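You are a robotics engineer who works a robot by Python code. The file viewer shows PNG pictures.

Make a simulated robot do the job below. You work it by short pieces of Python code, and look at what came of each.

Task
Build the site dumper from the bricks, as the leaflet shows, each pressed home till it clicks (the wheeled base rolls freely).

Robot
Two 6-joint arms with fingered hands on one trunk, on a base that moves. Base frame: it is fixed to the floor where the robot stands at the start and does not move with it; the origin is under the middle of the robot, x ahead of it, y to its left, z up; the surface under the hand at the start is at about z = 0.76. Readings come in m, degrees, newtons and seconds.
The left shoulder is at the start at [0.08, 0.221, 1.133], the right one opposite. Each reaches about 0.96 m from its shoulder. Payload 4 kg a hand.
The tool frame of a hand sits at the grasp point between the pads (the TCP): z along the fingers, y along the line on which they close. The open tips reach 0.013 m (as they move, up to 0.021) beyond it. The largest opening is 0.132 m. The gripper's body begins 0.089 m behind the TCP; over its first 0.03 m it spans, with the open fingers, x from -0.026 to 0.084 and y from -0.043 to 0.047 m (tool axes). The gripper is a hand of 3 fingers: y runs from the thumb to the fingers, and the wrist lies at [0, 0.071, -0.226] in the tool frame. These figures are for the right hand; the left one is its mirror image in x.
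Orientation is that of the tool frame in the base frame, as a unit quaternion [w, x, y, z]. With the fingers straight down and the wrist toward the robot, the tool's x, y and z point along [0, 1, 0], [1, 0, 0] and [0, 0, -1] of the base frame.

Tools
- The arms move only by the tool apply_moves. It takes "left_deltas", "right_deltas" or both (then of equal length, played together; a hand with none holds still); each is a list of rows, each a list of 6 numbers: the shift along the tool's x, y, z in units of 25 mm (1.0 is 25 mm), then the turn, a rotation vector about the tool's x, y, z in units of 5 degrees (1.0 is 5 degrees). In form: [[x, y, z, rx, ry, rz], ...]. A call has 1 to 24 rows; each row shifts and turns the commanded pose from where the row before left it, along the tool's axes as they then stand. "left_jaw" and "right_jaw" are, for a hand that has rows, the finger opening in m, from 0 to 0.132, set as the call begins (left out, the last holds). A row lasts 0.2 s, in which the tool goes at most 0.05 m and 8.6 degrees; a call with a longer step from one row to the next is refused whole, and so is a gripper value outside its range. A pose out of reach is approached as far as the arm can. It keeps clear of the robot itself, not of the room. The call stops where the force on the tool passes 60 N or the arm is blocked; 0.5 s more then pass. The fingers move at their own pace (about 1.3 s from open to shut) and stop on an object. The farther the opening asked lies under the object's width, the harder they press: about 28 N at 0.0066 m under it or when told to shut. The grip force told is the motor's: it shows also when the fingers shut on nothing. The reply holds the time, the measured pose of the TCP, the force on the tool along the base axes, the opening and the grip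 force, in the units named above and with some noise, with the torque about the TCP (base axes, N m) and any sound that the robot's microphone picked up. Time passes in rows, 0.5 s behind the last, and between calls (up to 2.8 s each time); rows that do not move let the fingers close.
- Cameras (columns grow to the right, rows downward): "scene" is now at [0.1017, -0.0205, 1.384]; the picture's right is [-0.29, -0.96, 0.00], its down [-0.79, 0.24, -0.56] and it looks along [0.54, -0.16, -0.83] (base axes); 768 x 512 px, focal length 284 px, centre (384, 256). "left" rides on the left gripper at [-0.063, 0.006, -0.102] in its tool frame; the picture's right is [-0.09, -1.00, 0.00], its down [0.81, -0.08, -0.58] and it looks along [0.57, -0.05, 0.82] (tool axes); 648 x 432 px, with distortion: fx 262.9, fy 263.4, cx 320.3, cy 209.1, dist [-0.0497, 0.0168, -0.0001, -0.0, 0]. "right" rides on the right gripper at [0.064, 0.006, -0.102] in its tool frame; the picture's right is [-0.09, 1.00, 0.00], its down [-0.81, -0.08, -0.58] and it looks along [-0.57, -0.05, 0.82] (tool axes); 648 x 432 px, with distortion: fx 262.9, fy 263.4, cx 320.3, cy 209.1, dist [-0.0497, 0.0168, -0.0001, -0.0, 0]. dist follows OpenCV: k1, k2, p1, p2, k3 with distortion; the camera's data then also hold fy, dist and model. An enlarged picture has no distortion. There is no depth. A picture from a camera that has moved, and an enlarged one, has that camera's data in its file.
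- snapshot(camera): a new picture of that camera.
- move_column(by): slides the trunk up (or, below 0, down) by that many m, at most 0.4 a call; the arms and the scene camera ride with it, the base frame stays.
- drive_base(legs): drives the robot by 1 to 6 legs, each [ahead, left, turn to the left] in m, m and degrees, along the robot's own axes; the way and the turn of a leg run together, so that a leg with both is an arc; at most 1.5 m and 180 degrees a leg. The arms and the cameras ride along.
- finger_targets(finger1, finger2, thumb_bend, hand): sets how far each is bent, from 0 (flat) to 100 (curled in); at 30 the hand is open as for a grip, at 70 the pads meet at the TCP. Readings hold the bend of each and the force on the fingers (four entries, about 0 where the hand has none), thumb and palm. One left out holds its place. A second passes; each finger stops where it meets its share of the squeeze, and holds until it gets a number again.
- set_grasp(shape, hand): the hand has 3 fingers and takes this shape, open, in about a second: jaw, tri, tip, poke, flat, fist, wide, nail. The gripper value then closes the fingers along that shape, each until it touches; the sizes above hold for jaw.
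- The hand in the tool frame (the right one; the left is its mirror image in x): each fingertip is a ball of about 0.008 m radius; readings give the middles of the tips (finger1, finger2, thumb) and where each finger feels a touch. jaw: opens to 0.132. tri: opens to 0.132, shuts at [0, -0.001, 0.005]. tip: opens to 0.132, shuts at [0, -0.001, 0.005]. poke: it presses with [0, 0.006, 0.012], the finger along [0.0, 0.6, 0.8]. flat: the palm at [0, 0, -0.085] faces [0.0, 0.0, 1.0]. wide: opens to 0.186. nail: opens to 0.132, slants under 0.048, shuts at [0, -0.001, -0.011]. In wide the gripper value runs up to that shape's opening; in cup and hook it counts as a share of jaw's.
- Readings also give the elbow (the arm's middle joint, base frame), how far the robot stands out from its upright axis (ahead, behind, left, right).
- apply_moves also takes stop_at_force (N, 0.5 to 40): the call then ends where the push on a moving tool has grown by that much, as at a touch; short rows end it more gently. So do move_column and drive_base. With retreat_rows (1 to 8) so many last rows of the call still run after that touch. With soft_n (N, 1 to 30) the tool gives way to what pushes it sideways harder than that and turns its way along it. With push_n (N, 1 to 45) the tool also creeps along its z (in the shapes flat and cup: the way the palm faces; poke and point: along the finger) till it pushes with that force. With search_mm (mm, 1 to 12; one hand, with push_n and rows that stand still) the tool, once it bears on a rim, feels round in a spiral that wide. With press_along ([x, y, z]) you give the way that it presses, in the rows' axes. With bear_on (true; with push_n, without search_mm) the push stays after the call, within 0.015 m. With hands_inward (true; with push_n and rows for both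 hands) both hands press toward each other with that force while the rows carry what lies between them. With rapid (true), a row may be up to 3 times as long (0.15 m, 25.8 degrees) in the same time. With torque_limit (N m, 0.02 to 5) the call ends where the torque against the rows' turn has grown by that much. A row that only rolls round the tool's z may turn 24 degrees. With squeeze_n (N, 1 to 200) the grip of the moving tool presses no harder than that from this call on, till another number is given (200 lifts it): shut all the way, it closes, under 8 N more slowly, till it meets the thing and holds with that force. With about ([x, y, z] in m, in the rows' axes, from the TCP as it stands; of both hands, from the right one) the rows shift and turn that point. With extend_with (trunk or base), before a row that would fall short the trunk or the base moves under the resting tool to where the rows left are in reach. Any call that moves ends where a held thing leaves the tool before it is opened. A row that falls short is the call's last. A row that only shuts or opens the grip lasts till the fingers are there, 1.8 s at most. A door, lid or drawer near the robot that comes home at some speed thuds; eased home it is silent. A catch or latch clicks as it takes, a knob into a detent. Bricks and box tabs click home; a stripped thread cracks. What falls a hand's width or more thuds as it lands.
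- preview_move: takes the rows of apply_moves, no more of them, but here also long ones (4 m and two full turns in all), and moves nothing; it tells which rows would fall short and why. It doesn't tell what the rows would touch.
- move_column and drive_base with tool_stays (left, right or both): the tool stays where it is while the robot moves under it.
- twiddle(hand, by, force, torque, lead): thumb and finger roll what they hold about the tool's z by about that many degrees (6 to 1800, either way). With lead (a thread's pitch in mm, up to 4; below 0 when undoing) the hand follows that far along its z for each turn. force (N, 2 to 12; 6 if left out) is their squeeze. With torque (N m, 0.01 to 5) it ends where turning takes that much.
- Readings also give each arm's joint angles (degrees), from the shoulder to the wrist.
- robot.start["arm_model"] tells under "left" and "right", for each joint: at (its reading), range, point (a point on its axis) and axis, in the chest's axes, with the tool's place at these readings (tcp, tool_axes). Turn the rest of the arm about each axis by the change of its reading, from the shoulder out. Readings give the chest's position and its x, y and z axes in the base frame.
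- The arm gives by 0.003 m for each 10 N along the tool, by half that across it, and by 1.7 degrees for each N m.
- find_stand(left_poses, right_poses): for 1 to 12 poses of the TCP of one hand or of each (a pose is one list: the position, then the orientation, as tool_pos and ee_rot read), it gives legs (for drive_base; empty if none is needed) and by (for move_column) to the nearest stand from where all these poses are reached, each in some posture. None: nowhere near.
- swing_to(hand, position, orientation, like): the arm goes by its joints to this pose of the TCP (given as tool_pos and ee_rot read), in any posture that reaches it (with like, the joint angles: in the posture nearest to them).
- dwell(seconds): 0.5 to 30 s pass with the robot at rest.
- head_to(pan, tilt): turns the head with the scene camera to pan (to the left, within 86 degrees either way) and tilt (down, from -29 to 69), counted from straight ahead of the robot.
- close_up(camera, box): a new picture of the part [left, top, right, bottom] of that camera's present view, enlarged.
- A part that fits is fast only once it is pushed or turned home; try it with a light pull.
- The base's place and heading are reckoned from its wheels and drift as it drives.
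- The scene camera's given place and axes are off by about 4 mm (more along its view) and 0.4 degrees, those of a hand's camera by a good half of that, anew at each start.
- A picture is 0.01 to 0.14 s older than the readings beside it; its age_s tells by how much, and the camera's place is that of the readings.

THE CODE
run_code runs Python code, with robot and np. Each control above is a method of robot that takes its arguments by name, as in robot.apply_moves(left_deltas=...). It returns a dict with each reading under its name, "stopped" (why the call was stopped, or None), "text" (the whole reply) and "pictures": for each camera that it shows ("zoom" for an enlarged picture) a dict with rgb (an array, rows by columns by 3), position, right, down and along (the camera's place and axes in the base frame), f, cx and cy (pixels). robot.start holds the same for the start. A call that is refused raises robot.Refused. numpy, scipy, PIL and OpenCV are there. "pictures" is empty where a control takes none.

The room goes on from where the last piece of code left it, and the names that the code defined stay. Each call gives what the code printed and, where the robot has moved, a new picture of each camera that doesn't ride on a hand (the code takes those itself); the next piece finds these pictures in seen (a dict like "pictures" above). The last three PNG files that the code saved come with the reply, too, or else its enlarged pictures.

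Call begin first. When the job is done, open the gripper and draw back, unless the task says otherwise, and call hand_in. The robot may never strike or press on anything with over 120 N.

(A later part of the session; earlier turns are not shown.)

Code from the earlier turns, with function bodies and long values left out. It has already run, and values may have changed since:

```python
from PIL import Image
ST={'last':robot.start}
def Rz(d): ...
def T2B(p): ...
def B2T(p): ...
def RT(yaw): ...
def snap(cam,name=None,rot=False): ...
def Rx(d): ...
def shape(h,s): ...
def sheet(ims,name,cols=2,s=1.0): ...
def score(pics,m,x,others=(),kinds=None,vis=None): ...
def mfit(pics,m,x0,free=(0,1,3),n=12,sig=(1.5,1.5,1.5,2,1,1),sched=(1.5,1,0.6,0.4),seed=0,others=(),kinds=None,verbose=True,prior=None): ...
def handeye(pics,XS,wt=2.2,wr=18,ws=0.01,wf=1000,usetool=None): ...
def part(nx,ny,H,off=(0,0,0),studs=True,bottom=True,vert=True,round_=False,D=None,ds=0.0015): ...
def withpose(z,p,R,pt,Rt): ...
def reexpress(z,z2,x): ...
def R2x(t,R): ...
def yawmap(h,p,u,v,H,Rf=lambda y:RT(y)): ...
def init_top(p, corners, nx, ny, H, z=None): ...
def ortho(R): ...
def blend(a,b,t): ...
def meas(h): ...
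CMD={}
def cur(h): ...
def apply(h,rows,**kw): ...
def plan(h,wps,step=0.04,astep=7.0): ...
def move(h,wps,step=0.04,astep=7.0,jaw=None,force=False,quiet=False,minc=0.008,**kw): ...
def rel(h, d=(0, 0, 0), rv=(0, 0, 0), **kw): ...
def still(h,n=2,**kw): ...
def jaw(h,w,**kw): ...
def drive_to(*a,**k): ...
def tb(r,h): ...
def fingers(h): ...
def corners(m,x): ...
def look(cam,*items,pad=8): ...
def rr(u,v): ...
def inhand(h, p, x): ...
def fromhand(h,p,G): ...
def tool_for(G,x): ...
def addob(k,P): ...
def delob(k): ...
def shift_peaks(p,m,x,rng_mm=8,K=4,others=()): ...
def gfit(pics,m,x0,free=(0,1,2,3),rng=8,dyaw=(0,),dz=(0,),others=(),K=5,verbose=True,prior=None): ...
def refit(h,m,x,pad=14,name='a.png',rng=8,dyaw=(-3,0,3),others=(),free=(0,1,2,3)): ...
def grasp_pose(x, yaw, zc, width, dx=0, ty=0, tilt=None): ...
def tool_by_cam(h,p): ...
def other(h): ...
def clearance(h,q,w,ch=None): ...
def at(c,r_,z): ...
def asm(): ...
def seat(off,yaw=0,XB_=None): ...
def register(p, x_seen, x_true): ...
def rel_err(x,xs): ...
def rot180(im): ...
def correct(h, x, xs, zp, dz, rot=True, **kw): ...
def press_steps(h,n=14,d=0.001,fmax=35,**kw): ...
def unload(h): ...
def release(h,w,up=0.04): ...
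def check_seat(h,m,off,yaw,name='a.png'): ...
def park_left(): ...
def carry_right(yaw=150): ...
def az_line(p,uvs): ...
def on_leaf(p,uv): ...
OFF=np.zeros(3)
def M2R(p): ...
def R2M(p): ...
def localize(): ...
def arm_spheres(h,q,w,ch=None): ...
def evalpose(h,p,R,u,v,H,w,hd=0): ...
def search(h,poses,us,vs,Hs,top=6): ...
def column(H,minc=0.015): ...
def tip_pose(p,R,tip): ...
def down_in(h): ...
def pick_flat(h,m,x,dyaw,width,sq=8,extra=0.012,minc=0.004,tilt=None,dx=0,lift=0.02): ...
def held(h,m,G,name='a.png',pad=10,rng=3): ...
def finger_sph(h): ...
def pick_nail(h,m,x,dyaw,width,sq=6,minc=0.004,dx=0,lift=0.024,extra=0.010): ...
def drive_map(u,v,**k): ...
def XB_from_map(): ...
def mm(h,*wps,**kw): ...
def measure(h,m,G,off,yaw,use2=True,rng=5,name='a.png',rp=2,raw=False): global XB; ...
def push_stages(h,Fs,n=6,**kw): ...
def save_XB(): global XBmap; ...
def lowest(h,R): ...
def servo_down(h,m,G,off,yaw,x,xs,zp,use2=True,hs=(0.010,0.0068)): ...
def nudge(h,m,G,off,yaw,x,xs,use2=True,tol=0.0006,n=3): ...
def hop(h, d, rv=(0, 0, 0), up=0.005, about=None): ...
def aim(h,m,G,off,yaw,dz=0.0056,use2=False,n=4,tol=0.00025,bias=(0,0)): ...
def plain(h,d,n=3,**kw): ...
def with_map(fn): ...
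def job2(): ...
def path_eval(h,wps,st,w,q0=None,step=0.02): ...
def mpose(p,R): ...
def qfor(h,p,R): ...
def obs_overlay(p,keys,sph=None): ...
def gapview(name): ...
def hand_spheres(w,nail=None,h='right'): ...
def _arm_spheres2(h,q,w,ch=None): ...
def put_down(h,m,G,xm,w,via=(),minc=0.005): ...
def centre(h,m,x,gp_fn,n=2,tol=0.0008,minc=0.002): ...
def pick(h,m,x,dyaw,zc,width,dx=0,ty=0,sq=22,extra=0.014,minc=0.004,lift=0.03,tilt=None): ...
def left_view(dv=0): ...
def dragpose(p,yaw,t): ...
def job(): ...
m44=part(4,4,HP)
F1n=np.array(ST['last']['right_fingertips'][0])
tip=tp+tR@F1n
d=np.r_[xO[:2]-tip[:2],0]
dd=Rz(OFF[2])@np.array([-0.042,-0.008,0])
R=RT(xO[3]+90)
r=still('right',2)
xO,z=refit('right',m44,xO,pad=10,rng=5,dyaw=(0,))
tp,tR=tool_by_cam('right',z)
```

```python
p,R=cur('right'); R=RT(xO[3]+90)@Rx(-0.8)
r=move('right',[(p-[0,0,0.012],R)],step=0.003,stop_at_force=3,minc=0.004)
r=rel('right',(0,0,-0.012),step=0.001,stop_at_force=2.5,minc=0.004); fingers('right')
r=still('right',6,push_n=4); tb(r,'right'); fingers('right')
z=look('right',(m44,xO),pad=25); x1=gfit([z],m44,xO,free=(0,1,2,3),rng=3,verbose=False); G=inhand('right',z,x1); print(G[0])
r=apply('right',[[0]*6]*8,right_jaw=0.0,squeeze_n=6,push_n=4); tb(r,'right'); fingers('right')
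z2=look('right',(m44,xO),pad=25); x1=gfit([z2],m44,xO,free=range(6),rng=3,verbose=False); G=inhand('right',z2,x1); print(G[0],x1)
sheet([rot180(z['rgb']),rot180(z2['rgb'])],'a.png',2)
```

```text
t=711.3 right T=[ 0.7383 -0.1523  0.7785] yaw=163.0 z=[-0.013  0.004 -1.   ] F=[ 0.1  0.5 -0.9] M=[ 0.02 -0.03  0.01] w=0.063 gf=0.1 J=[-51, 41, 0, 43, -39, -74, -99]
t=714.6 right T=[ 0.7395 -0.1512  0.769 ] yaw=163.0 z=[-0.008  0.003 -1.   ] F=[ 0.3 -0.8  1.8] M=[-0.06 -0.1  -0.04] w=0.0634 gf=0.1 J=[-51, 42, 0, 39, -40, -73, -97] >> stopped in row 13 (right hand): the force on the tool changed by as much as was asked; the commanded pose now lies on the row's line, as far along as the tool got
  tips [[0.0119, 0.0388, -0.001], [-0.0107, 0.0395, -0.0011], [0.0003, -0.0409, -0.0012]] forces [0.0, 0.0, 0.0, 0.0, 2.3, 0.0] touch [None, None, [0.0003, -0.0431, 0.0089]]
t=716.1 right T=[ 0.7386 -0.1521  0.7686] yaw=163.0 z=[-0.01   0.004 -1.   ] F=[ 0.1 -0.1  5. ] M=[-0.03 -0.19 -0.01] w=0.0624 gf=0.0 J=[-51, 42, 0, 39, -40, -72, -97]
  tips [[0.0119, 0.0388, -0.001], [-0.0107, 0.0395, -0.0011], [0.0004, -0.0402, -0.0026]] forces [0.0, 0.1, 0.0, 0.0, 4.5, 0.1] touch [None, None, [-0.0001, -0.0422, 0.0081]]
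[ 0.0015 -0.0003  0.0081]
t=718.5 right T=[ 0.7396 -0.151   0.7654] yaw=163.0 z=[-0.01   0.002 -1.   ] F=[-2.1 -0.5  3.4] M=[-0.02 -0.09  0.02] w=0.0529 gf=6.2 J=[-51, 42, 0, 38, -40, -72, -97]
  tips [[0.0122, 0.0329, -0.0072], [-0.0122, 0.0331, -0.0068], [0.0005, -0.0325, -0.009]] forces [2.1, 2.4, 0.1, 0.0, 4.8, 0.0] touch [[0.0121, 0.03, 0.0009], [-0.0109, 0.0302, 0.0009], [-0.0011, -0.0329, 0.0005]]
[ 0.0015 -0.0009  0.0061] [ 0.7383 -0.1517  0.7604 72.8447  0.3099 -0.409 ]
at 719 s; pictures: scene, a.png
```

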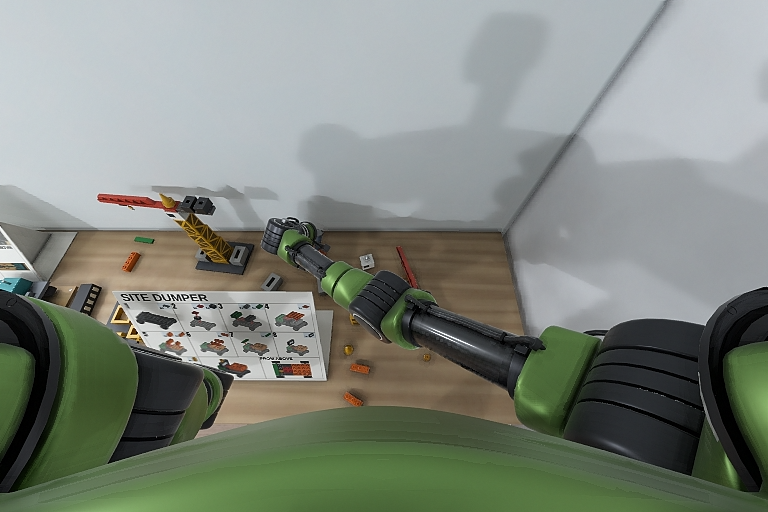

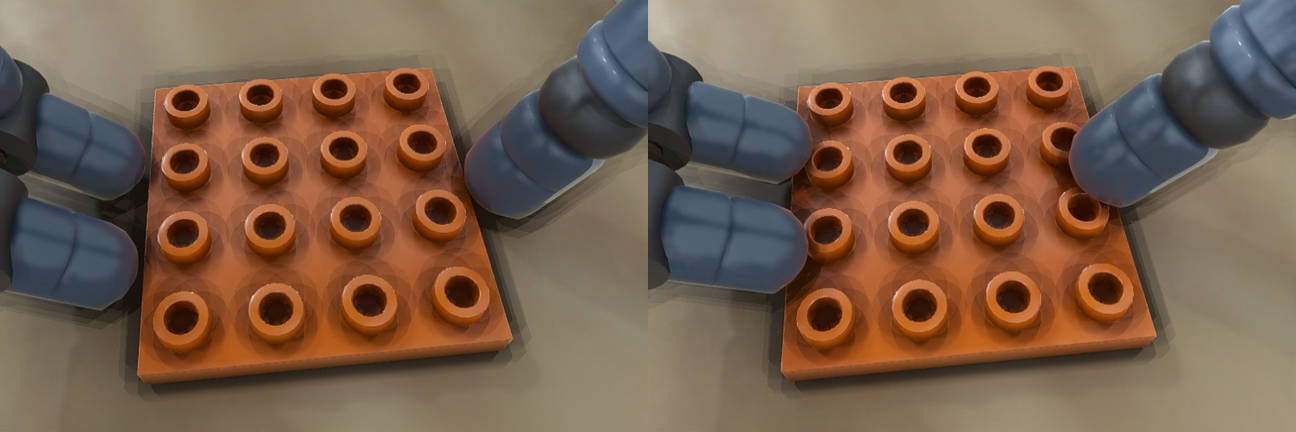

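```python
r=rel('right',(0,0,0.008),step=0.004,minc=0.002); r=still('right',2); tb(r,'right'); fingers('right')
G2,x,z=held('right',m44,G,'a.png',pad=25,rng=4)
```

```text
t=720.2 right T=[ 0.7399 -0.1518  0.7726] yaw=162.9 z=[-0.013  0.002 -1.   ] F=[0.1 0.  0. ] M=[-0.    0.01  0.01] w=0.0344 gf=0.0 J=[-51, 41, 0, 41, -39, -73, -98] >> stopped in row 3 (right hand): the held thing left the tool; the commanded pose is now the measured one
t=721.5 right T=[ 0.7399 -0.1518  0.7726] yaw=162.9 z=[-0.013  0.002 -1.   ] F=[0.1 0.8 0.6] M=[-0.01  0.02  0.02] w=0.0 gf=0.0 J=[-51, 41, 0, 41, -39, -73, -98]
  tips [[0.0119, 0.0087, -0.0114], [-0.0119, 0.008, -0.011], [0.0003, -0.0054, -0.0126]] forces [0.0, 0.0, 0.0, 0.1, 0.0, 0.1] touch None
mfit [ 0.7352 -0.1556  0.7639] [73.17 -2.24 -0.75] score 0.407
 in hand [0.0047 0.0015 0.0088] up [-0.03   0.036 -0.999] X [-1.     0.001  0.03 ]
at 722 s; pictures: scene, a.png
```

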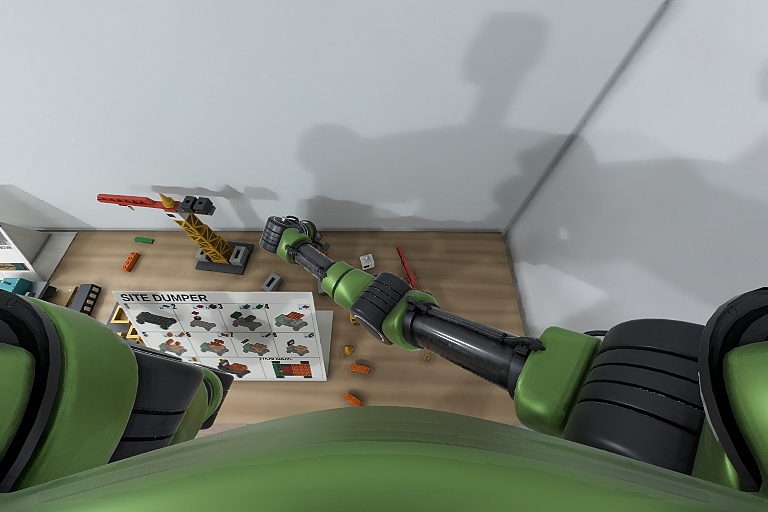

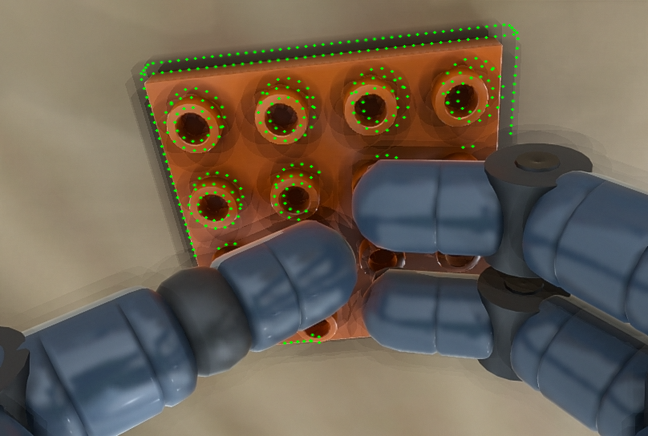

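```python
r=rel('right',(0,0,0.025),step=0.008,minc=0.002)
r=shape('right','jaw'); ST['nail']=False
r=jaw('right',0.070,squeeze_n=200); r=still('right',2)
xO,z=refit('right',m44,xO,pad=10,rng=6,dyaw=(-2,0,2))
def goto_in_tool(h,m,x,want,R,n=3,tol=0.0004,minc=0.002,pad=12,step=0.003):
    # move till the part's origin (as the hand camera sees it) lies at 'want' in the tool frame
    for k in range(n+1):
        z=look(h,(m,x),pad=pad); x=gfit([z],m,x,free=(0,1,2,3),rng=3,K=3,verbose=False); G=inhand(h,z,x); e=G[0]-np.array(want)
        print('  in tool',np.round(G[0]*1e3,1),'X',np.round(G[1][:,0],3),'up',np.round(G[1][:,2],3))
        if k==n or np.abs(e).max()<tol: break
        p,Rc=cur(h); r=move(h,[(p+Rc@e*(1 if k==0 else 0.8),R)],step=step,stop_at_force=3,minc=minc,quiet=True); 
        if r['stopped']: break
        r=still(h,2)
    return x,G,z
R=RT(xO[3]+90)@Rx(-0.7)
xO,G,z=goto_in_tool('right',m44,xO,(0.008,-0.0005,0.030),R,n=1)
xO,G,z=goto_in_tool('right',m44,xO,(0.008,-0.0005,0.0175),R,n=3); fingers('right')
r=jaw('right',0.0,squeeze_n=6); r=still('right',3); tb(r,'right'); fingers('right')
G,x,z=held('right',m44,G,None,pad=25); Image.fromarray(rot180(z['rgb'])).save('a.png')
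```

```text
t=723.0 right T=[ 0.7373 -0.1508  0.798 ] yaw=162.9 z=[-0.013  0.002 -1.   ] F=[ 0.3  0.3 -0.3] M=[0. 0. 0.] w=0.0 gf=6.1 J=[-51, 40, 0, 48, -38, -78, -101]
mfit [ 0.7379 -0.1528  0.7605] [73.46  0.    0.  ] score 0.585
  in tool [ 1.4 -1.3 36.9] X [-1.     0.007 -0.001] up [ 0.002  0.013 -1.   ]
  in tool [ 8.7  1.  29.8] X [-1.    -0.001 -0.003] up [ 0.003  0.012 -1.   ]
  in tool [ 8.7  0.9 29.8] X [-1.    -0.001 -0.003] up [ 0.003  0.012 -1.   ]
  in tool [ 7.8 -0.7 17.3] X [-1.    -0.001 -0.003] up [ 0.003  0.013 -1.   ]
  tips [[0.0127, 0.0425, 0.0048], [-0.012, 0.042, 0.0049], [0.0002, -0.0439, 0.004]] forces [0.0, 0.0, 0.0, 0.0, 0.0, 0.0] touch None
t=732.4 right T=[ 0.7389 -0.1451  0.7775] yaw=163.4 z=[-0.014  0.003 -1.   ] F=[-0.6 -0.5  2.3] M=[ 0.04  0.07 -0.03] w=0.0507 gf=4.8 J=[-51, 43, 0, 40, -39, -73, -98]
  tips [[0.0122, 0.0338, 0.005], [-0.0123, 0.0319, 0.005], [0.0006, -0.0341, 0.0034]] forces [2.3, 2.2, 0.1, 0.0, 3.4, 0.1] touch [[0.0132, 0.029, 0.0091], [-0.0123, 0.031, 0.012], [-0.0017, -0.0296, 0.0078]]
mfit [ 0.7358 -0.1513  0.76  ] [74.34  0.45 -0.27] score 0.592
 in hand [0.0076 0.0005 0.0185] up [ 0.011  0.018 -1.   ] X [-1.     0.014 -0.011]
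at 732 s; pictures: scene, a.png
```

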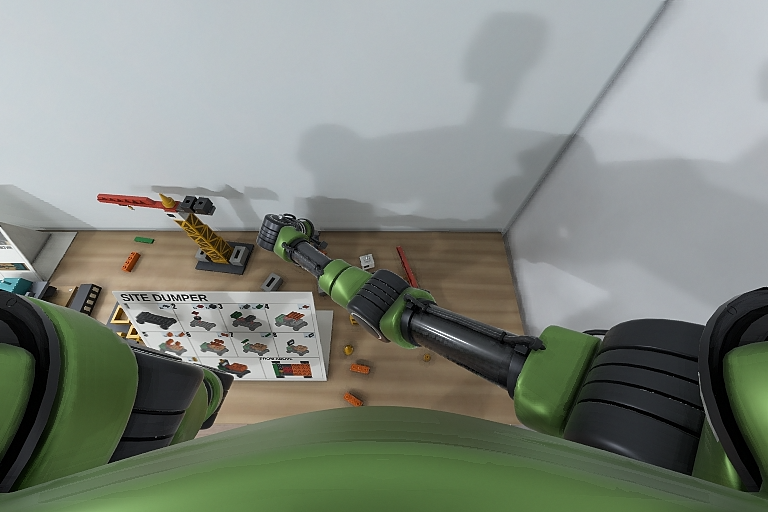

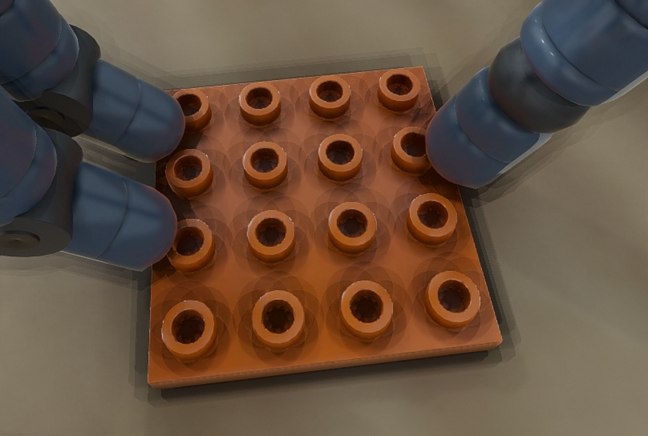

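```python
def touches(h,n=6):
    T=[];P=[];F=[]
    for i in range(n):
        r=still(h,1); P.append(r[h+'_fingertips']); F.append(r[h+'_finger forces']); t=r.get(h+'_touch') or [None]*3
        T.append([v if v is not None else [np.nan]*3 for v in t[:3]])
    import warnings
    with warnings.catch_warnings():
        warnings.simplefilter('ignore'); T=np.nanmean(np.array(T,float),0)
    P=np.mean(P,0)
    for k,nm in enumerate(('f1','f2','th')):
        o=(T[k]-P[k])*1e3; print('  ',nm,'tip',np.round(P[k]*1e3,1),'touch off',np.round(o,1),'r %.1f ang %.0f'%(np.linalg.norm(o),np.degrees(np.arctan2(o[2],np.hypot(o[0],o[1])))))
    print('   forces',np.round(np.mean(F,0),1),'F',np.round(B2T(r[h+'_contact_force']),1),'w',r[h+'_grip_width'])
touches('right')
r=jaw('right',0.068,squeeze_n=200); r=still('right',2); CMD.pop('right',None)
R=RT(x[3]+90)@Rx(-1.5)
xO,G,z=goto_in_tool('right',m44,x,(0.009,-0.0005,0.0163),R,n=3); fingers('right')
r=jaw('right',0.0,squeeze_n=5); r=still('right',3); tb(r,'right'); touches('right')
G,x,z=held('right',m44,G,None,pad=25); Image.fromarray(rot180(z['rgb'])).save('a.png')
```

```text
f1 tip [12.2 33.8  5. ] touch off [ 0.8 -4.9  3.7] r 6.2 ang 37
   f2 tip [-12.3  31.9   5. ] touch off [-0.7 -0.8  7. ] r 7.1 ang 81
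   th tip [  0.6 -34.1   3.4] touch off [-2.6  5.   4.6] r 7.3 ang 40
   forces [2.3 2.2 0.  0.1 3.3 0. ] F [-0.4  0.3  1.9] w 0.0507
  in tool [ 7.3  0.6 17.5] X [-1.     0.014 -0.013] up [ 0.013  0.015 -1.   ]
  in tool [ 9.  -1.  16.9] X [-1.     0.006 -0.008] up [ 0.009  0.026 -1.   ]
  in tool [ 9.6 -0.1 16.8] X [-1.     0.005 -0.008] up [ 0.008  0.027 -1.   ]
  in tool [ 9.4 -1.1 15.5] X [-1.    -0.004 -0.002] up [ 0.002  0.032 -1.   ]
  tips [[0.0119, 0.0422, 0.005], [-0.0118, 0.0432, 0.0052], [0.0, -0.0438, 0.0039]] forces [0.0, 0.1, 0.1, 0.0, 0.1, 0.0] touch None
t=741.6 right T=[ 0.7398 -0.1434  0.7776] yaw=164.5 z=[-0.028  0.017 -0.999] F=[0.  0.3 4.2] M=[-0.01  0.07 -0.01] w=0.0523 gf=5.2 J=[-51, 42, 0, 40, -38, -72, -99]
   f1 tip [12.4 35.6  4.9] touch off [ 0.2 -4.6  5. ] r 6.8 ang 48
   f2 tip [-11.6  34.4   5.5] touch off [-0.3 -2.   5.4] r 5.7 ang 69
   th tip [  0.6 -33.3   4.2] touch off [-0.8  4.3  4. ] r 5.9 ang 43
   forces [2.4 2.8 0.1 0.  4.1 0. ] F [-0.7  0.5  2.9] w 0.0523
mfit [ 0.7343 -0.1515  0.7591] [74.75  0.5  -0.29] score 0.595
 in hand [0.0095 0.0013 0.0173] up [-0.     0.035 -0.999] X [-1.     0.004  0.   ]
at 743 s; pictures: scene, a.png
```

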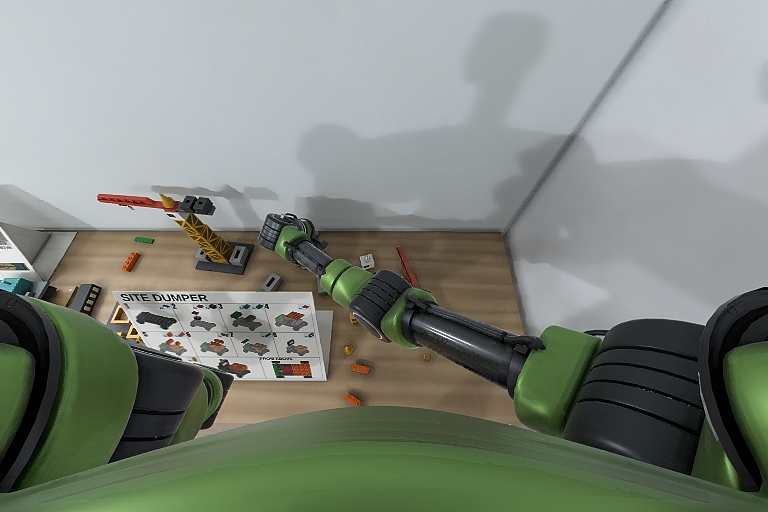

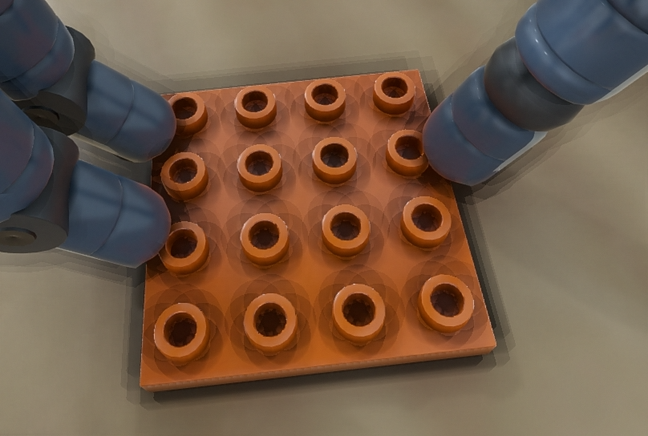

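```python
r=plain('right',(0,0,0.005),n=5); touches('right',3)
G2,x,z=held('right',m44,G,None,pad=25,rng=4); Image.fromarray(rot180(z['rgb'])).save('a.png')
```

```text
t=745.1 right T=[ 0.7397 -0.1447  0.7818] yaw=164.5 z=[-0.026  0.017 -1.   ] F=[-0.2  0.   3. ] M=[0.   0.03 0.02] w=0.0448 gf=4.8 J=[-51, 42, 0, 42, -38, -73, -100]
   f1 tip [12.1 29.8  5.1] touch off [ 2.3 -0.9  8.7] r 9.0 ang 74
   f2 tip [-12.3  30.    4.6] touch off [-3.1 -0.8  9.1] r 9.7 ang 70
   th tip [  0.3 -27.7   2.8] touch off [-0.4  0.8  8.2] r 8.2 ang 83
   forces [1.4 1.3 0.  0.  2.7 0. ] F [-1.8  0.5  2.6] w 0.0427
mfit [ 0.7365 -0.1539  0.7598] [75.31  0.17  0.1 ] score 0.556
 in hand [0.0105 0.0007 0.0215] up [-0.005  0.024 -1.   ] X [-1.     0.014  0.006]
at 746 s; pictures: scene, a.png
```

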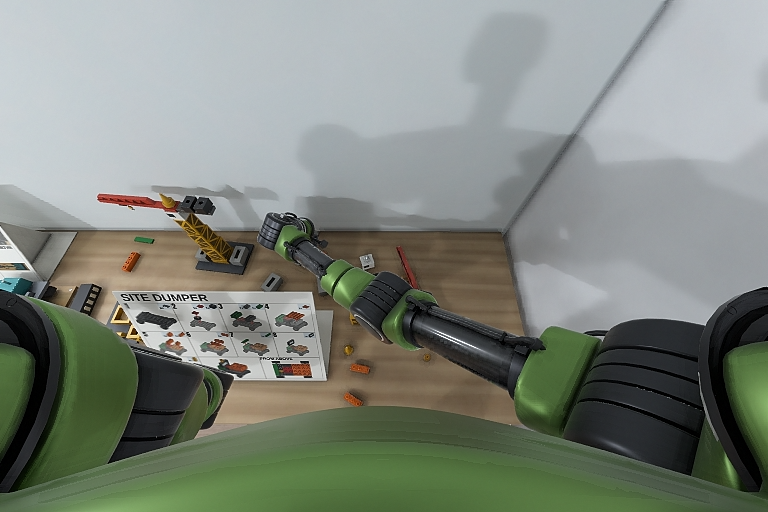

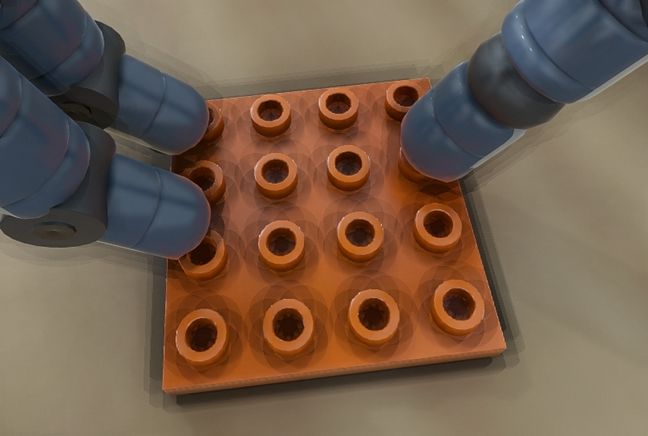

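```python
r=jaw('right',0.068,squeeze_n=200); CMD.pop('right',None)
r=move('right',[(T2B((xO[0]-0.02,xO[1]-0.03,0.86)),RT(165))],step=0.012)
ims=[]
for s in ('tip','tri','wide','flat'):
    r=shape('right',s); print(s,r['right_bend'],r['right_grip_width']); fingers('right')
    if s!='flat':
        r=jaw('right',0.062); r=still('right',2); print('   at 62',r['right_bend']); fingers('right')
    ims.append(rot180(snap('right')['rgb']))
sheet(ims,'a.png',2)
```

```text
t=749.5 right T=[ 0.7158 -0.1807  0.8619] yaw=165.0 z=[ 0.006 -0.003 -1.   ] F=[-0.   0.4  0.9] M=[-0.02 -0.03 -0.01] w=0.0677 gf=0.0 J=[-52, 31, 0, 73, -38, -90, -113]
tip [31.0, 30.0, 29.0] 0.1318
  tips [[0.011, 0.0726, 0.0059], [-0.0125, 0.0729, 0.0059], [-0.0005, -0.075, 0.0033]] forces [0.0, 0.1, 0.0, 0.0, 0.0, 0.0] touch None
   at 62 [51.0, 51.0, 51.0]
  tips [[0.012, 0.0389, 0.0042], [-0.0119, 0.0385, 0.0053], [-0.0002, -0.0405, 0.0031]] forces [0.0, 0.0, 0.1, 0.0, 0.0, 0.1] touch None
tri [31.0, 31.0, 30.0] 0.1307
  tips [[0.012, 0.072, 0.0045], [-0.012, 0.0733, 0.0064], [-0.0005, -0.0736, 0.0039]] forces [0.0, 0.0, 0.0, 0.0, 0.0, 0.1] touch None
   at 62 [51.0, 52.0, 51.0]
  tips [[0.012, 0.0387, 0.0052], [-0.0129, 0.0389, 0.0055], [0.0003, -0.0403, 0.0035]] forces [0.0, 0.0, 0.1, 0.0, 0.1, 0.0] touch None
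wide [4.0, 3.0, 23.0] 0.1842
  tips [[0.0116, 0.1007, -0.0105], [-0.0122, 0.1009, -0.0111], [0.0, -0.1009, -0.0136]] forces [0.0, 0.0, 0.1, 0.0, 0.1, 0.0] touch None
   at 62 [51.0, 52.0, 51.0]
  tips [[0.0116, 0.0389, 0.005], [-0.0118, 0.0385, 0.0048], [0.0001, -0.0402, 0.0041]] forces [0.0, 0.0, 0.0, 0.1, 0.0, 0.1] touch None
flat [56.0, 56.0, 10.0] 0.0
  tips [[0.0116, 0.0235, 0.0163], [-0.0121, 0.0247, 0.0166], [0.0, 0.0216, 0.0019]] forces [0.0, 0.1, 0.0, 0.1, 0.0, 0.0] touch None
at 761 s; pictures: scene, a.png
```

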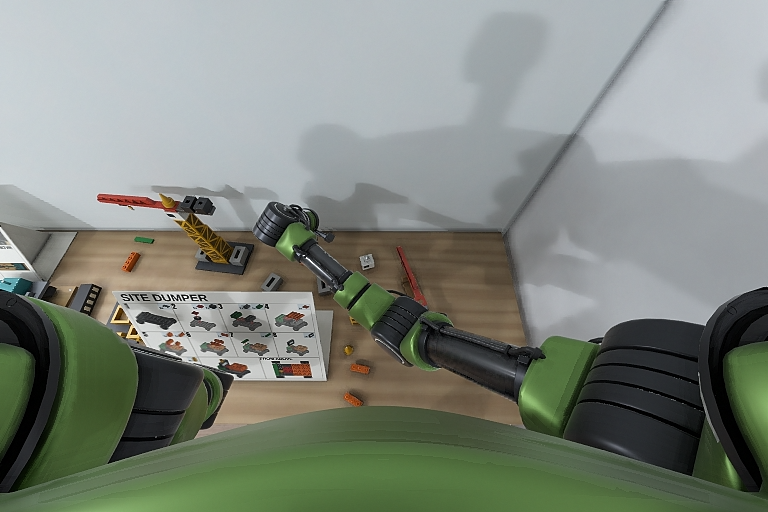

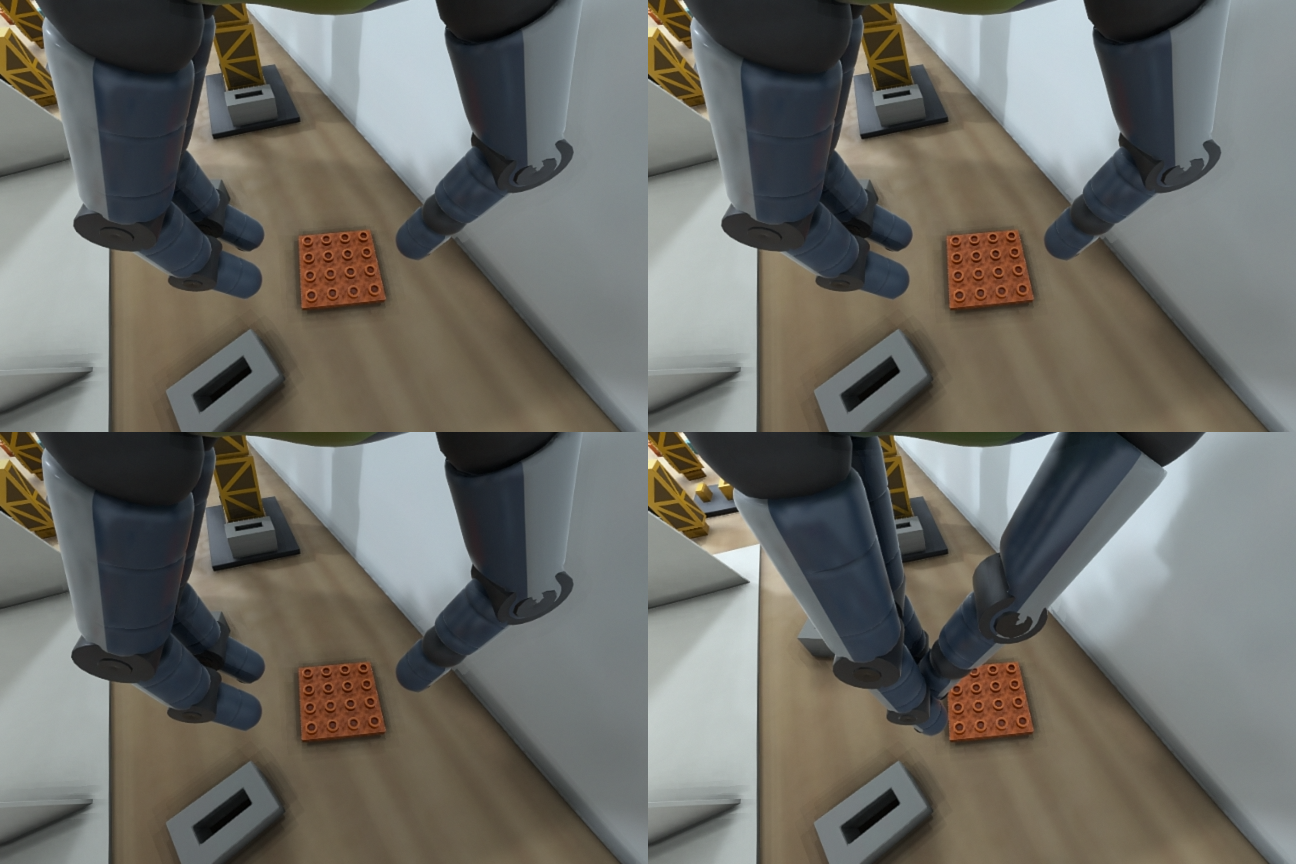

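```python
r=shape('right','jaw'); r=jaw('right',0.068,squeeze_n=200); r=still('right',2)
xO=x.copy(); xO[4:]=0
R=RT(xO[3]+90)@Rx(-0.7)
r=move('right',[(T2B((xO[0],xO[1],0.795)),R)],step=0.012); r=still('right',2)
xO,z=refit('right',m44,xO,pad=10,rng=6,dyaw=(-2,0,2)); R=RT(xO[3]+90)@Rx(-0.7)
xO,G,z=goto_in_tool('right',m44,xO,(0.001,-0.0005,0.017),R,n=2)
r=rel('right',(0,0,-0.007),step=0.0007,stop_at_force=2,minc=0.004)
r=still('right',6,push_n=4); tb(r,'right'); touches('right')
z=look('right',(m44,xO),pad=25); x1=gfit([z],m44,xO,free=range(6),rng=3,verbose=False); G=inhand('right',z,x1); print(G[0],G[1][:,2])
Image.fromarray(rot180(z['rgb'])).save('a.png')
```

```text
t=766.7 right T=[ 0.7396 -0.1532  0.7953] yaw=164.9 z=[-0.013 -0.001 -1.   ] F=[ 0.2  0.2 -0.7] M=[-0.03  0.03  0.  ] w=0.0671 gf=0.1 J=[-51, 39, 0, 48, -38, -77, -103]
mfit [ 0.7352 -0.1535  0.7601] [75.31  0.    0.  ] score 0.585
  in tool [ 1.7  2.5 35.6] X [-1.     0.007 -0.007] up [ 0.007  0.012 -1.   ]
  in tool [ 1.6 -1.3 16.2] X [-1.    -0.001 -0.001] up [ 0.001  0.015 -1.   ]
  in tool [ 2.  -0.3 16.3] X [-1.    -0.001  0.   ] up [-0.     0.016 -1.   ]
t=772.6 right T=[ 0.7349 -0.1538  0.7745] yaw=165.4 z=[-0.013  0.007 -1.   ] F=[-0.3  0.1  0.3] M=[-0.01 -0.05 -0.01] w=0.0671 gf=0.0 J=[-51, 39, 0, 45, -39, -73, -101] >> stopped in row 7 (right hand): the force on the tool changed by as much as was asked; the commanded pose now lies on the row's line, as far along as the tool got
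t=774.1 right T=[ 0.7343 -0.1524  0.7745] yaw=165.3 z=[-0.006  0.003 -1.   ] F=[-1.2 -1.   4.9] M=[-0.03 -0.13 -0.05] w=0.0677 gf=0.0 J=[-51, 40, 0, 44, -39, -73, -100]
   f1 tip [11.5 42.2  5. ] touch off [0.5 1.  8.5] r 8.6 ang 83
   f2 tip [-12.1  41.4   5.4] touch off [nan nan nan] r nan ang nan
   th tip [  0.6 -43.4   3.9] touch off [-0.6 -3.6 10.5] r 11.1 ang 71
   forces [0.8 0.  0.  0.1 4.  0.1] F [-0.4 -0.5  4.7] w 0.0677
[ 0.001 -0.001  0.014] [ 0.0054  0.0092 -0.9999]
at 776 s; pictures: scene, a.png
```

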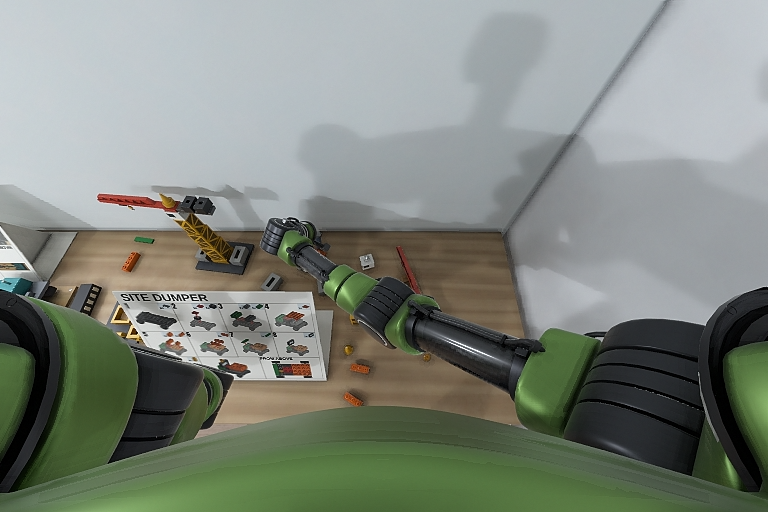

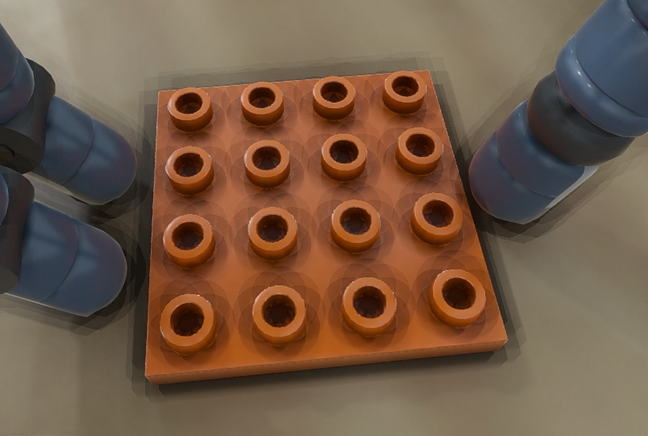

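```python
r=apply('right',[[0]*6]*6,right_jaw=0.0,squeeze_n=5,push_n=4); tb(r,'right'); touches('right')
G,x,z=held('right',m44,G,None,pad=25); Image.fromarray(rot180(z['rgb'])).save('a.png')
```

```text
t=777.2 right T=[ 0.7347 -0.152   0.7748] yaw=165.3 z=[-0.007  0.004 -1.   ] F=[ 1.8 -0.5  4.7] M=[-0.   -0.06  0.  ] w=0.0578 gf=4.7 J=[-51, 40, 0, 44, -39, -73, -100]
   f1 tip [11.8 35.9  5. ] touch off [ 0.2 -5.9  4.1] r 7.2 ang 34
   f2 tip [-12.   36.1   5.2] touch off [ 1.  -6.1  4.1] r 7.4 ang 34
   th tip [  0.1 -39.4   4.3] touch off [0.  5.6 3.9] r 6.8 ang 35
   forces [1.8 2.  0.  0.  5.4 0.1] F [ 0.9 -0.3  4.3] w 0.0576
mfit [ 0.7359 -0.1537  0.7598] [75.22  0.35 -0.43] score 0.586
 in hand [ 0.001  -0.0011  0.0146] up [ 0.005  0.015 -1.   ] X [-1.    -0.003 -0.005]
at 779 s; pictures: scene, a.png
```

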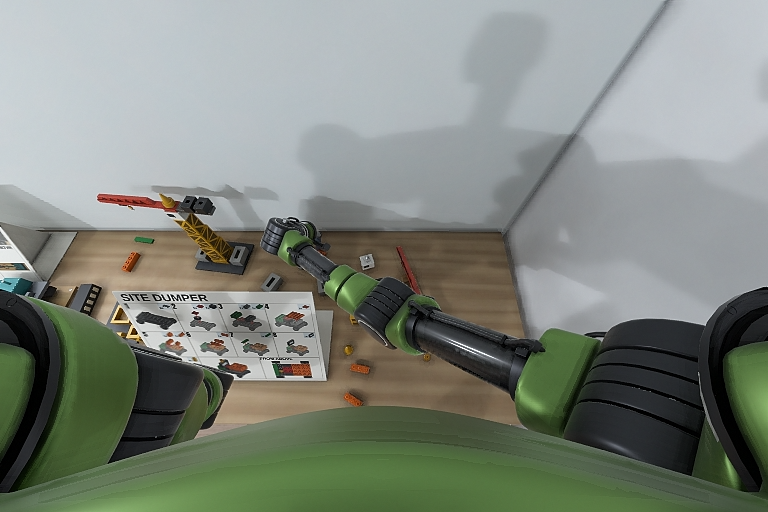

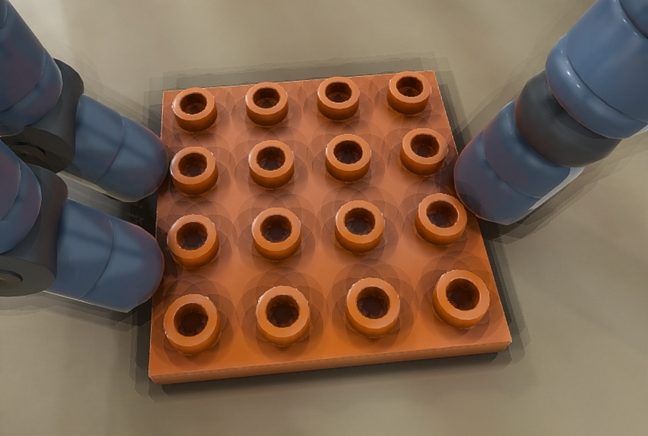

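```python
r=plain('right',(0,0,0.006),n=3); touches('right',3)
G2,x,z=held('right',m44,G,None,pad=25,rng=4); Image.fromarray(rot180(z['rgb'])).save('a.png')
```

```text
t=781.0 right T=[ 0.7339 -0.1525  0.7802] yaw=165.4 z=[-0.011  0.003 -1.   ] F=[-1.1  0.3  2.5] M=[0.03 0.01 0.03] w=0.0466 gf=4.6 J=[-51, 39, 0, 46, -38, -74, -102]
   f1 tip [10.9 29.5  5.4] touch off [ 2.1 -1.6  6.4] r 6.9 ang 68
   f2 tip [-11.9  30.3   5.8] touch off [ 1.6 -4.3  3.4] r 5.7 ang 37
   th tip [  0.2 -31.8   4. ] touch off [-0.   3.   5.5] r 6.3 ang 61
   forces [2.  2.2 0.  0.  3.9 0. ] F [-0.1  0.4  3. ] w 0.0466
mfit [ 0.7349 -0.1557  0.7636] [75.96 -0.26  2.21] score 0.422
 in hand [ 0.0033 -0.0013  0.0166] up [-0.013 -0.024 -1.   ] X [-1.     0.01   0.013]
at 782 s; pictures: scene, a.png
```

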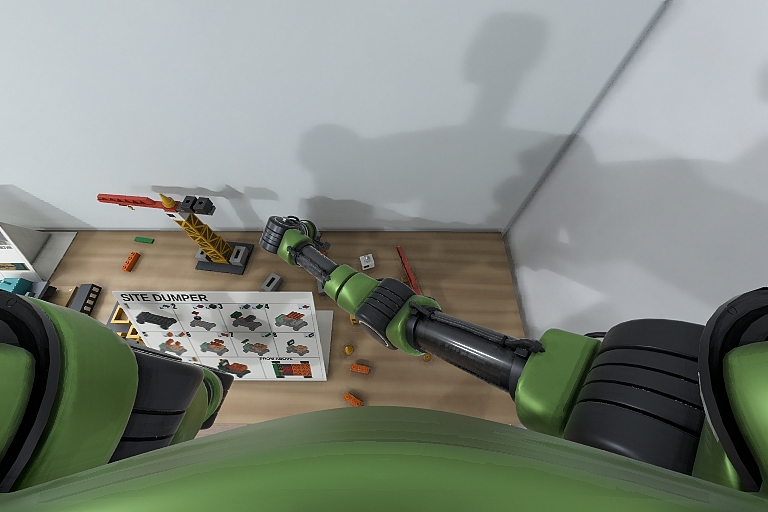

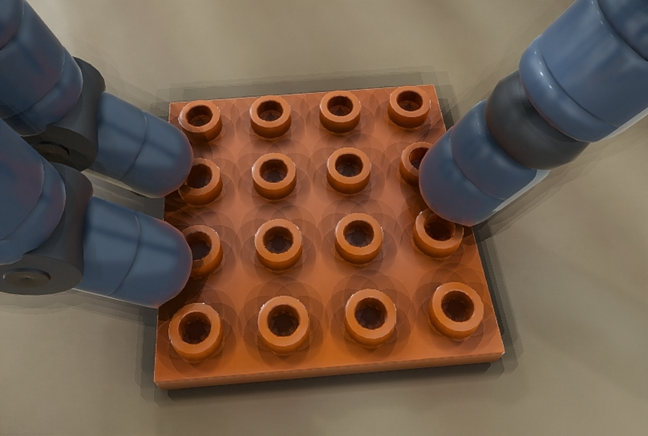

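```python
r=jaw('right',0.068,squeeze_n=200); CMD.pop('right',None)
r=rel('right',(0,0,0.025),step=0.008,minc=0.002)
r=shape('right','nail'); ST['nail']=True; r=jaw('right',0.064); r=still('right',2)
xO,z=refit('right',m44,xO,pad=10,rng=6,dyaw=(-2,0,2)); R=RT(xO[3]+90)@Rx(-0.3)
xO,G,z=goto_in_tool('right',m44,xO,(0.001,-0.001,0.022),R,n=1)
xO,G,z=goto_in_tool('right',m44,xO,(0.001,-0.001,0.013),R,n=1)
r=rel('right',(0,0,-0.008),step=0.0008,stop_at_force=2.5,minc=0.004)
r=still('right',8,push_n=10); tb(r,'right'); touches('right',3)
for w in (0.0605,0.057):
    r=apply('right',[[0]*6]*10,right_jaw=w,push_n=12); tb(r,'right'); touches('right',3)
G,x,z=held('right',m44,inhand('right',look('right',(m44,xO)),xO),None,pad=25); Image.fromarray(rot180(z['rgb'])).save('a.png')
```

```text
t=784.4 right T=[ 0.7345 -0.1514  0.8042] yaw=165.3 z=[-0.011  0.003 -1.   ] F=[-0.2 -0.4 -0.1] M=[-0.02 -0.02  0.  ] w=0.0676 gf=0.1 J=[-51, 38, 0, 52, -38, -78, -104]
mfit [ 0.7347 -0.1549  0.7605] [74.45  0.    0.  ] score 0.589
  in tool [ 2.2 -2.9 43.6] X [-1.    -0.015 -0.   ] up [ 0.     0.013 -1.   ]
  in tool [ 0.2 -0.1 22.5] X [-1.     0.003  0.   ] up [-0.     0.006 -1.   ]
  in tool [ 0.2 -0.1 22.5] X [-1.     0.003  0.   ] up [-0.     0.006 -1.   ]
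  in tool [ 1.2 -0.3 11.8] X [-1.     0.003 -0.001] up [ 0.001  0.006 -1.   ]
t=793.7 right T=[ 0.7351 -0.1532  0.7692] yaw=164.4 z=[-0.007  0.001 -1.   ] F=[-0.3  0.4  0.2] M=[0.01 0.02 0.02] w=0.0634 gf=0.0 J=[-51, 40, 0, 42, -40, -73, -99] >> stopped in row 8 (right hand): the force on the tool changed by as much as was asked; the commanded pose now lies on the row's line, as far along as the tool got
t=795.5 right T=[ 0.7351 -0.1531  0.7694] yaw=164.2 z=[-0.     0.003 -1.   ] F=[-2.1 -1.5 10.7] M=[-0.07  0.01 -0.01] w=0.0644 gf=0.1 J=[-51, 40, 0, 42, -40, -73, -98]
   f1 tip [11.4 40.5  0. ] touch off [ 1.3 -1.   9.2] r 9.3 ang 80
   f2 tip [-12.1  39.8  -0.4] touch off [ 1.4 -0.1  9.3] r 9.4 ang 81
   th tip [ -0.1 -41.   -1.7] touch off [ 0.9 -2.9 11.2] r 11.6 ang 75
   forces [2.2 2.7 0.1 0.  6.2 0. ] F [-1.2 -1.1 10.8] w 0.0643
t=798.9 right T=[ 0.7373 -0.1526  0.7671] yaw=164.2 z=[ 0.003  0.003 -1.   ] F=[-1.1 -0.9 11.7] M=[-0.05 -0.12  0.  ] w=0.0613 gf=4.4 J=[-51, 41, 0, 41, -40, -72, -98]
   f1 tip [12.4 37.  -3. ] touch off [-0.1 -3.1  7.4] r 8.0 ang 67
   f2 tip [-11.6  36.9  -2.1] touch off [ 0.5 -3.2  6.2] r 7.0 ang 62
   th tip [ -0.6 -37.7  -3.3] touch off [0.9 2.6 7.3] r 7.8 ang 70
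   forces [4.2 2.7 0.  0.  8.2 0.1] F [ 0.2 -0.7 10.9] w 0.0614
t=802.1 right T=[ 0.7373 -0.1526  0.767 ] yaw=164.2 z=[ 0.004  0.004 -1.   ] F=[-0.4 -1.7 12.3] M=[-0.03 -0.09  0.  ] w=0.0615 gf=5.1 J=[-51, 41, 0, 41, -40, -72, -98]
   f1 tip [12.4 37.  -3. ] touch off [-0.6 -3.8  7.1] r 8.1 ang 62
   f2 tip [-11.6  36.9  -2.1] touch off [ 0.4 -2.9  7.6] r 8.2 ang 69
   th tip [ -0.6 -37.7  -3.3] touch off [0.6 1.9 7.4] r 7.7 ang 75
   forces [3.1 3.7 0.1 0.  8.7 0.1] F [-0.6 -1.3 12.4] w 0.0615
mfit [ 0.7347 -0.1552  0.7592] [74.51  0.16 -0.37] score 0.581
 in hand [0.0021 0.0003 0.0075] up [ 0.004  0.006 -1.   ] X [-1.     0.001 -0.004]
at 803 s; pictures: scene, a.png
```

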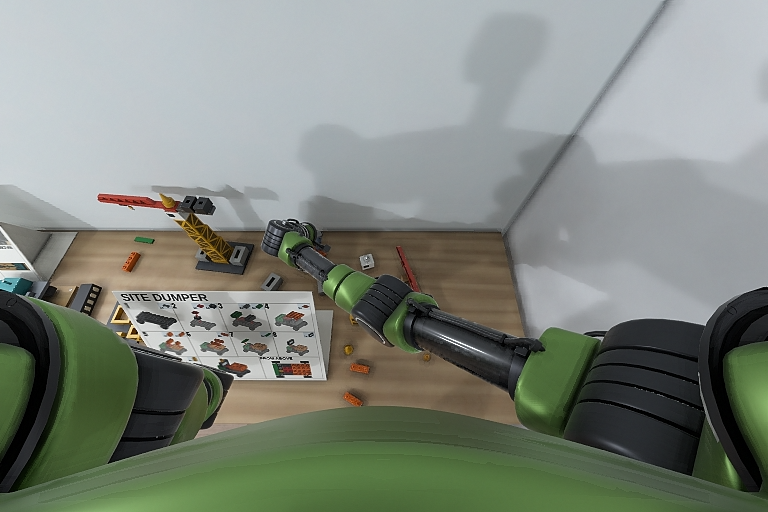

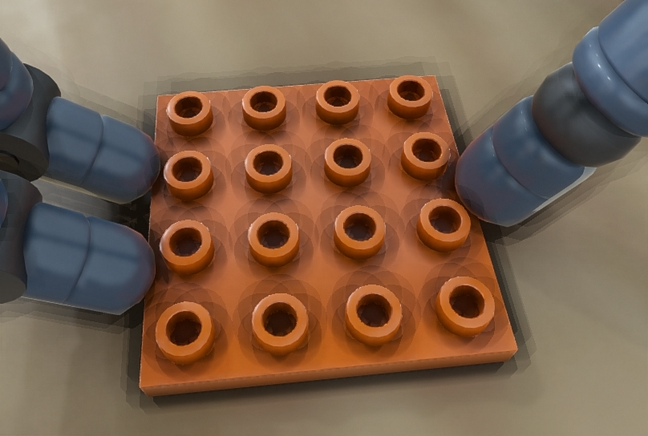

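```python
for sq in (12,22):
    r=apply('right',[[0]*6]*10,right_jaw=0.0,squeeze_n=sq,push_n=14); tb(r,'right'); touches('right',3)
G,x,z=held('right',m44,G,None,pad=25); Image.fromarray(rot180(z['rgb'])).save('a.png')
```

```text
t=805.3 right T=[ 0.7373 -0.1526  0.7669] yaw=164.2 z=[ 0.003  0.003 -1.   ] F=[-1.1 -1.8 14.2] M=[-0.01 -0.07 -0.06] w=0.0614 gf=5.0 J=[-51, 41, 0, 41, -40, -72, -98]
   f1 tip [12.4 37.  -3. ] touch off [-0.6 -2.9  6.8] r 7.4 ang 66
   f2 tip [-11.6  36.9  -2.1] touch off [ 0.4 -2.   7.1] r 7.4 ang 74
   th tip [ -0.6 -37.7  -3.3] touch off [1.5 1.9 7.6] r 8.0 ang 72
   forces [3.9 4.2 0.1 0.1 9.6 0. ] F [-0.7 -1.7 14.6] w 0.0614
t=808.4 right T=[ 0.7374 -0.1526  0.7669] yaw=164.2 z=[ 0.004  0.004 -1.   ] F=[-1.2 -2.1 14.8] M=[-0.04 -0.07 -0.02] w=0.0614 gf=5.2 J=[-51, 41, 0, 41, -40, -72, -98]
   f1 tip [12.4 37.  -3. ] touch off [-0.2 -2.8  7. ] r 7.5 ang 68
   f2 tip [-11.6  36.9  -2.1] touch off [ 0.5 -2.   7. ] r 7.3 ang 74
   th tip [ -0.6 -37.7  -3.3] touch off [1.6 2.1 7.5] r 8.0 ang 71
   forces [3.9 4.1 0.  0.  9.6 0.1] F [-1.5 -1.6 14.2] w 0.0614
mfit [ 0.7346 -0.1551  0.7592] [74.53  0.13 -0.34] score 0.580
 in hand [0.0021 0.0004 0.0074] up [ 0.004  0.005 -1.   ] X [-1.     0.001 -0.004]
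at 809 s; pictures: scene, a.png
```

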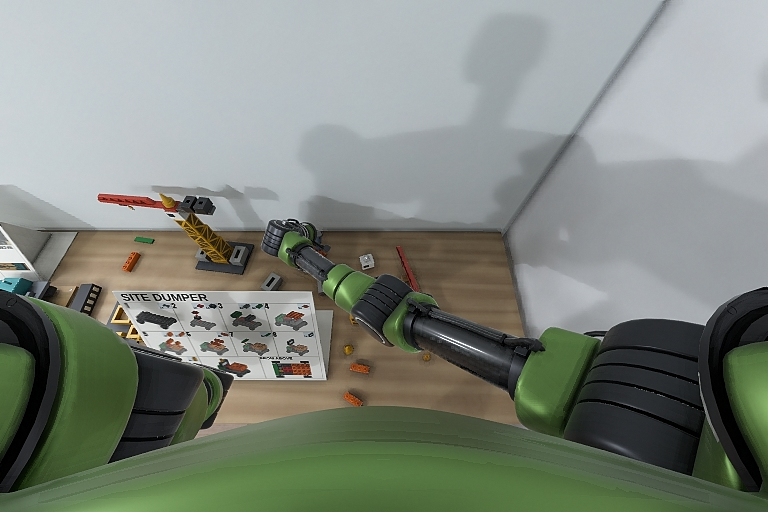

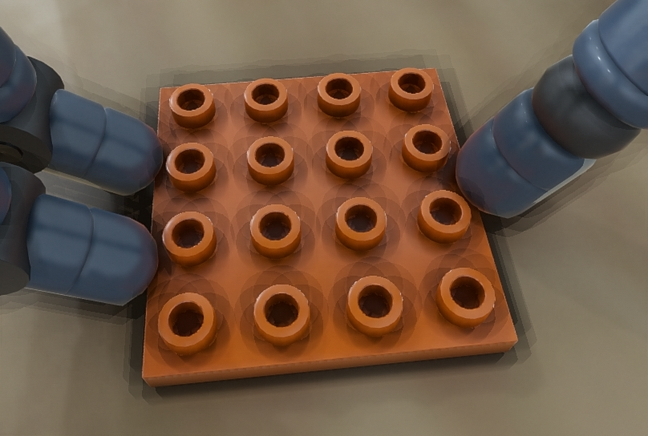

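```python
r=apply('right',[[0,0,-0.08,0,0,0]]*5+[[0]*6]*2,right_jaw=0.057); tb(r,'right'); touches('right',3)
G2,x,z=held('right',m44,G,None,pad=25,rng=5); Image.fromarray(rot180(z['rgb'])).save('a.png')
```

```text
t=811.2 right T=[ 0.7346 -0.1527  0.7725] yaw=164.4 z=[ 0.003  0.003 -1.   ] F=[-0.1 -0.4  1.3] M=[0.02 0.01 0.01] w=0.0573 gf=16.9 J=[-51, 40, 0, 44, -40, -74, -99] >> stopped in row 7 (right hand): the held thing left the tool; the commanded pose is now the measured one
   f1 tip [12.6 35.8 -5.3] touch off [nan nan nan] r nan ang nan
   f2 tip [-12.3  35.8  -5.2] touch off [nan nan nan] r nan ang nan
   th tip [ -0.6 -36.2  -5.7] touch off [nan nan nan] r nan ang nan
   forces [0.  0.1 0.1 0.1 0.  0. ] F [0.3 0.5 0. ] w 0.0571
mfit [ 0.7334 -0.1573  0.7638] [74.13 -1.17  1.7 ] score 0.414
 in hand [0.0046 0.     0.008 ] up [-0.027 -0.024 -0.999] X [-1.    -0.003  0.028]
at 813 s; pictures: scene, a.png
```

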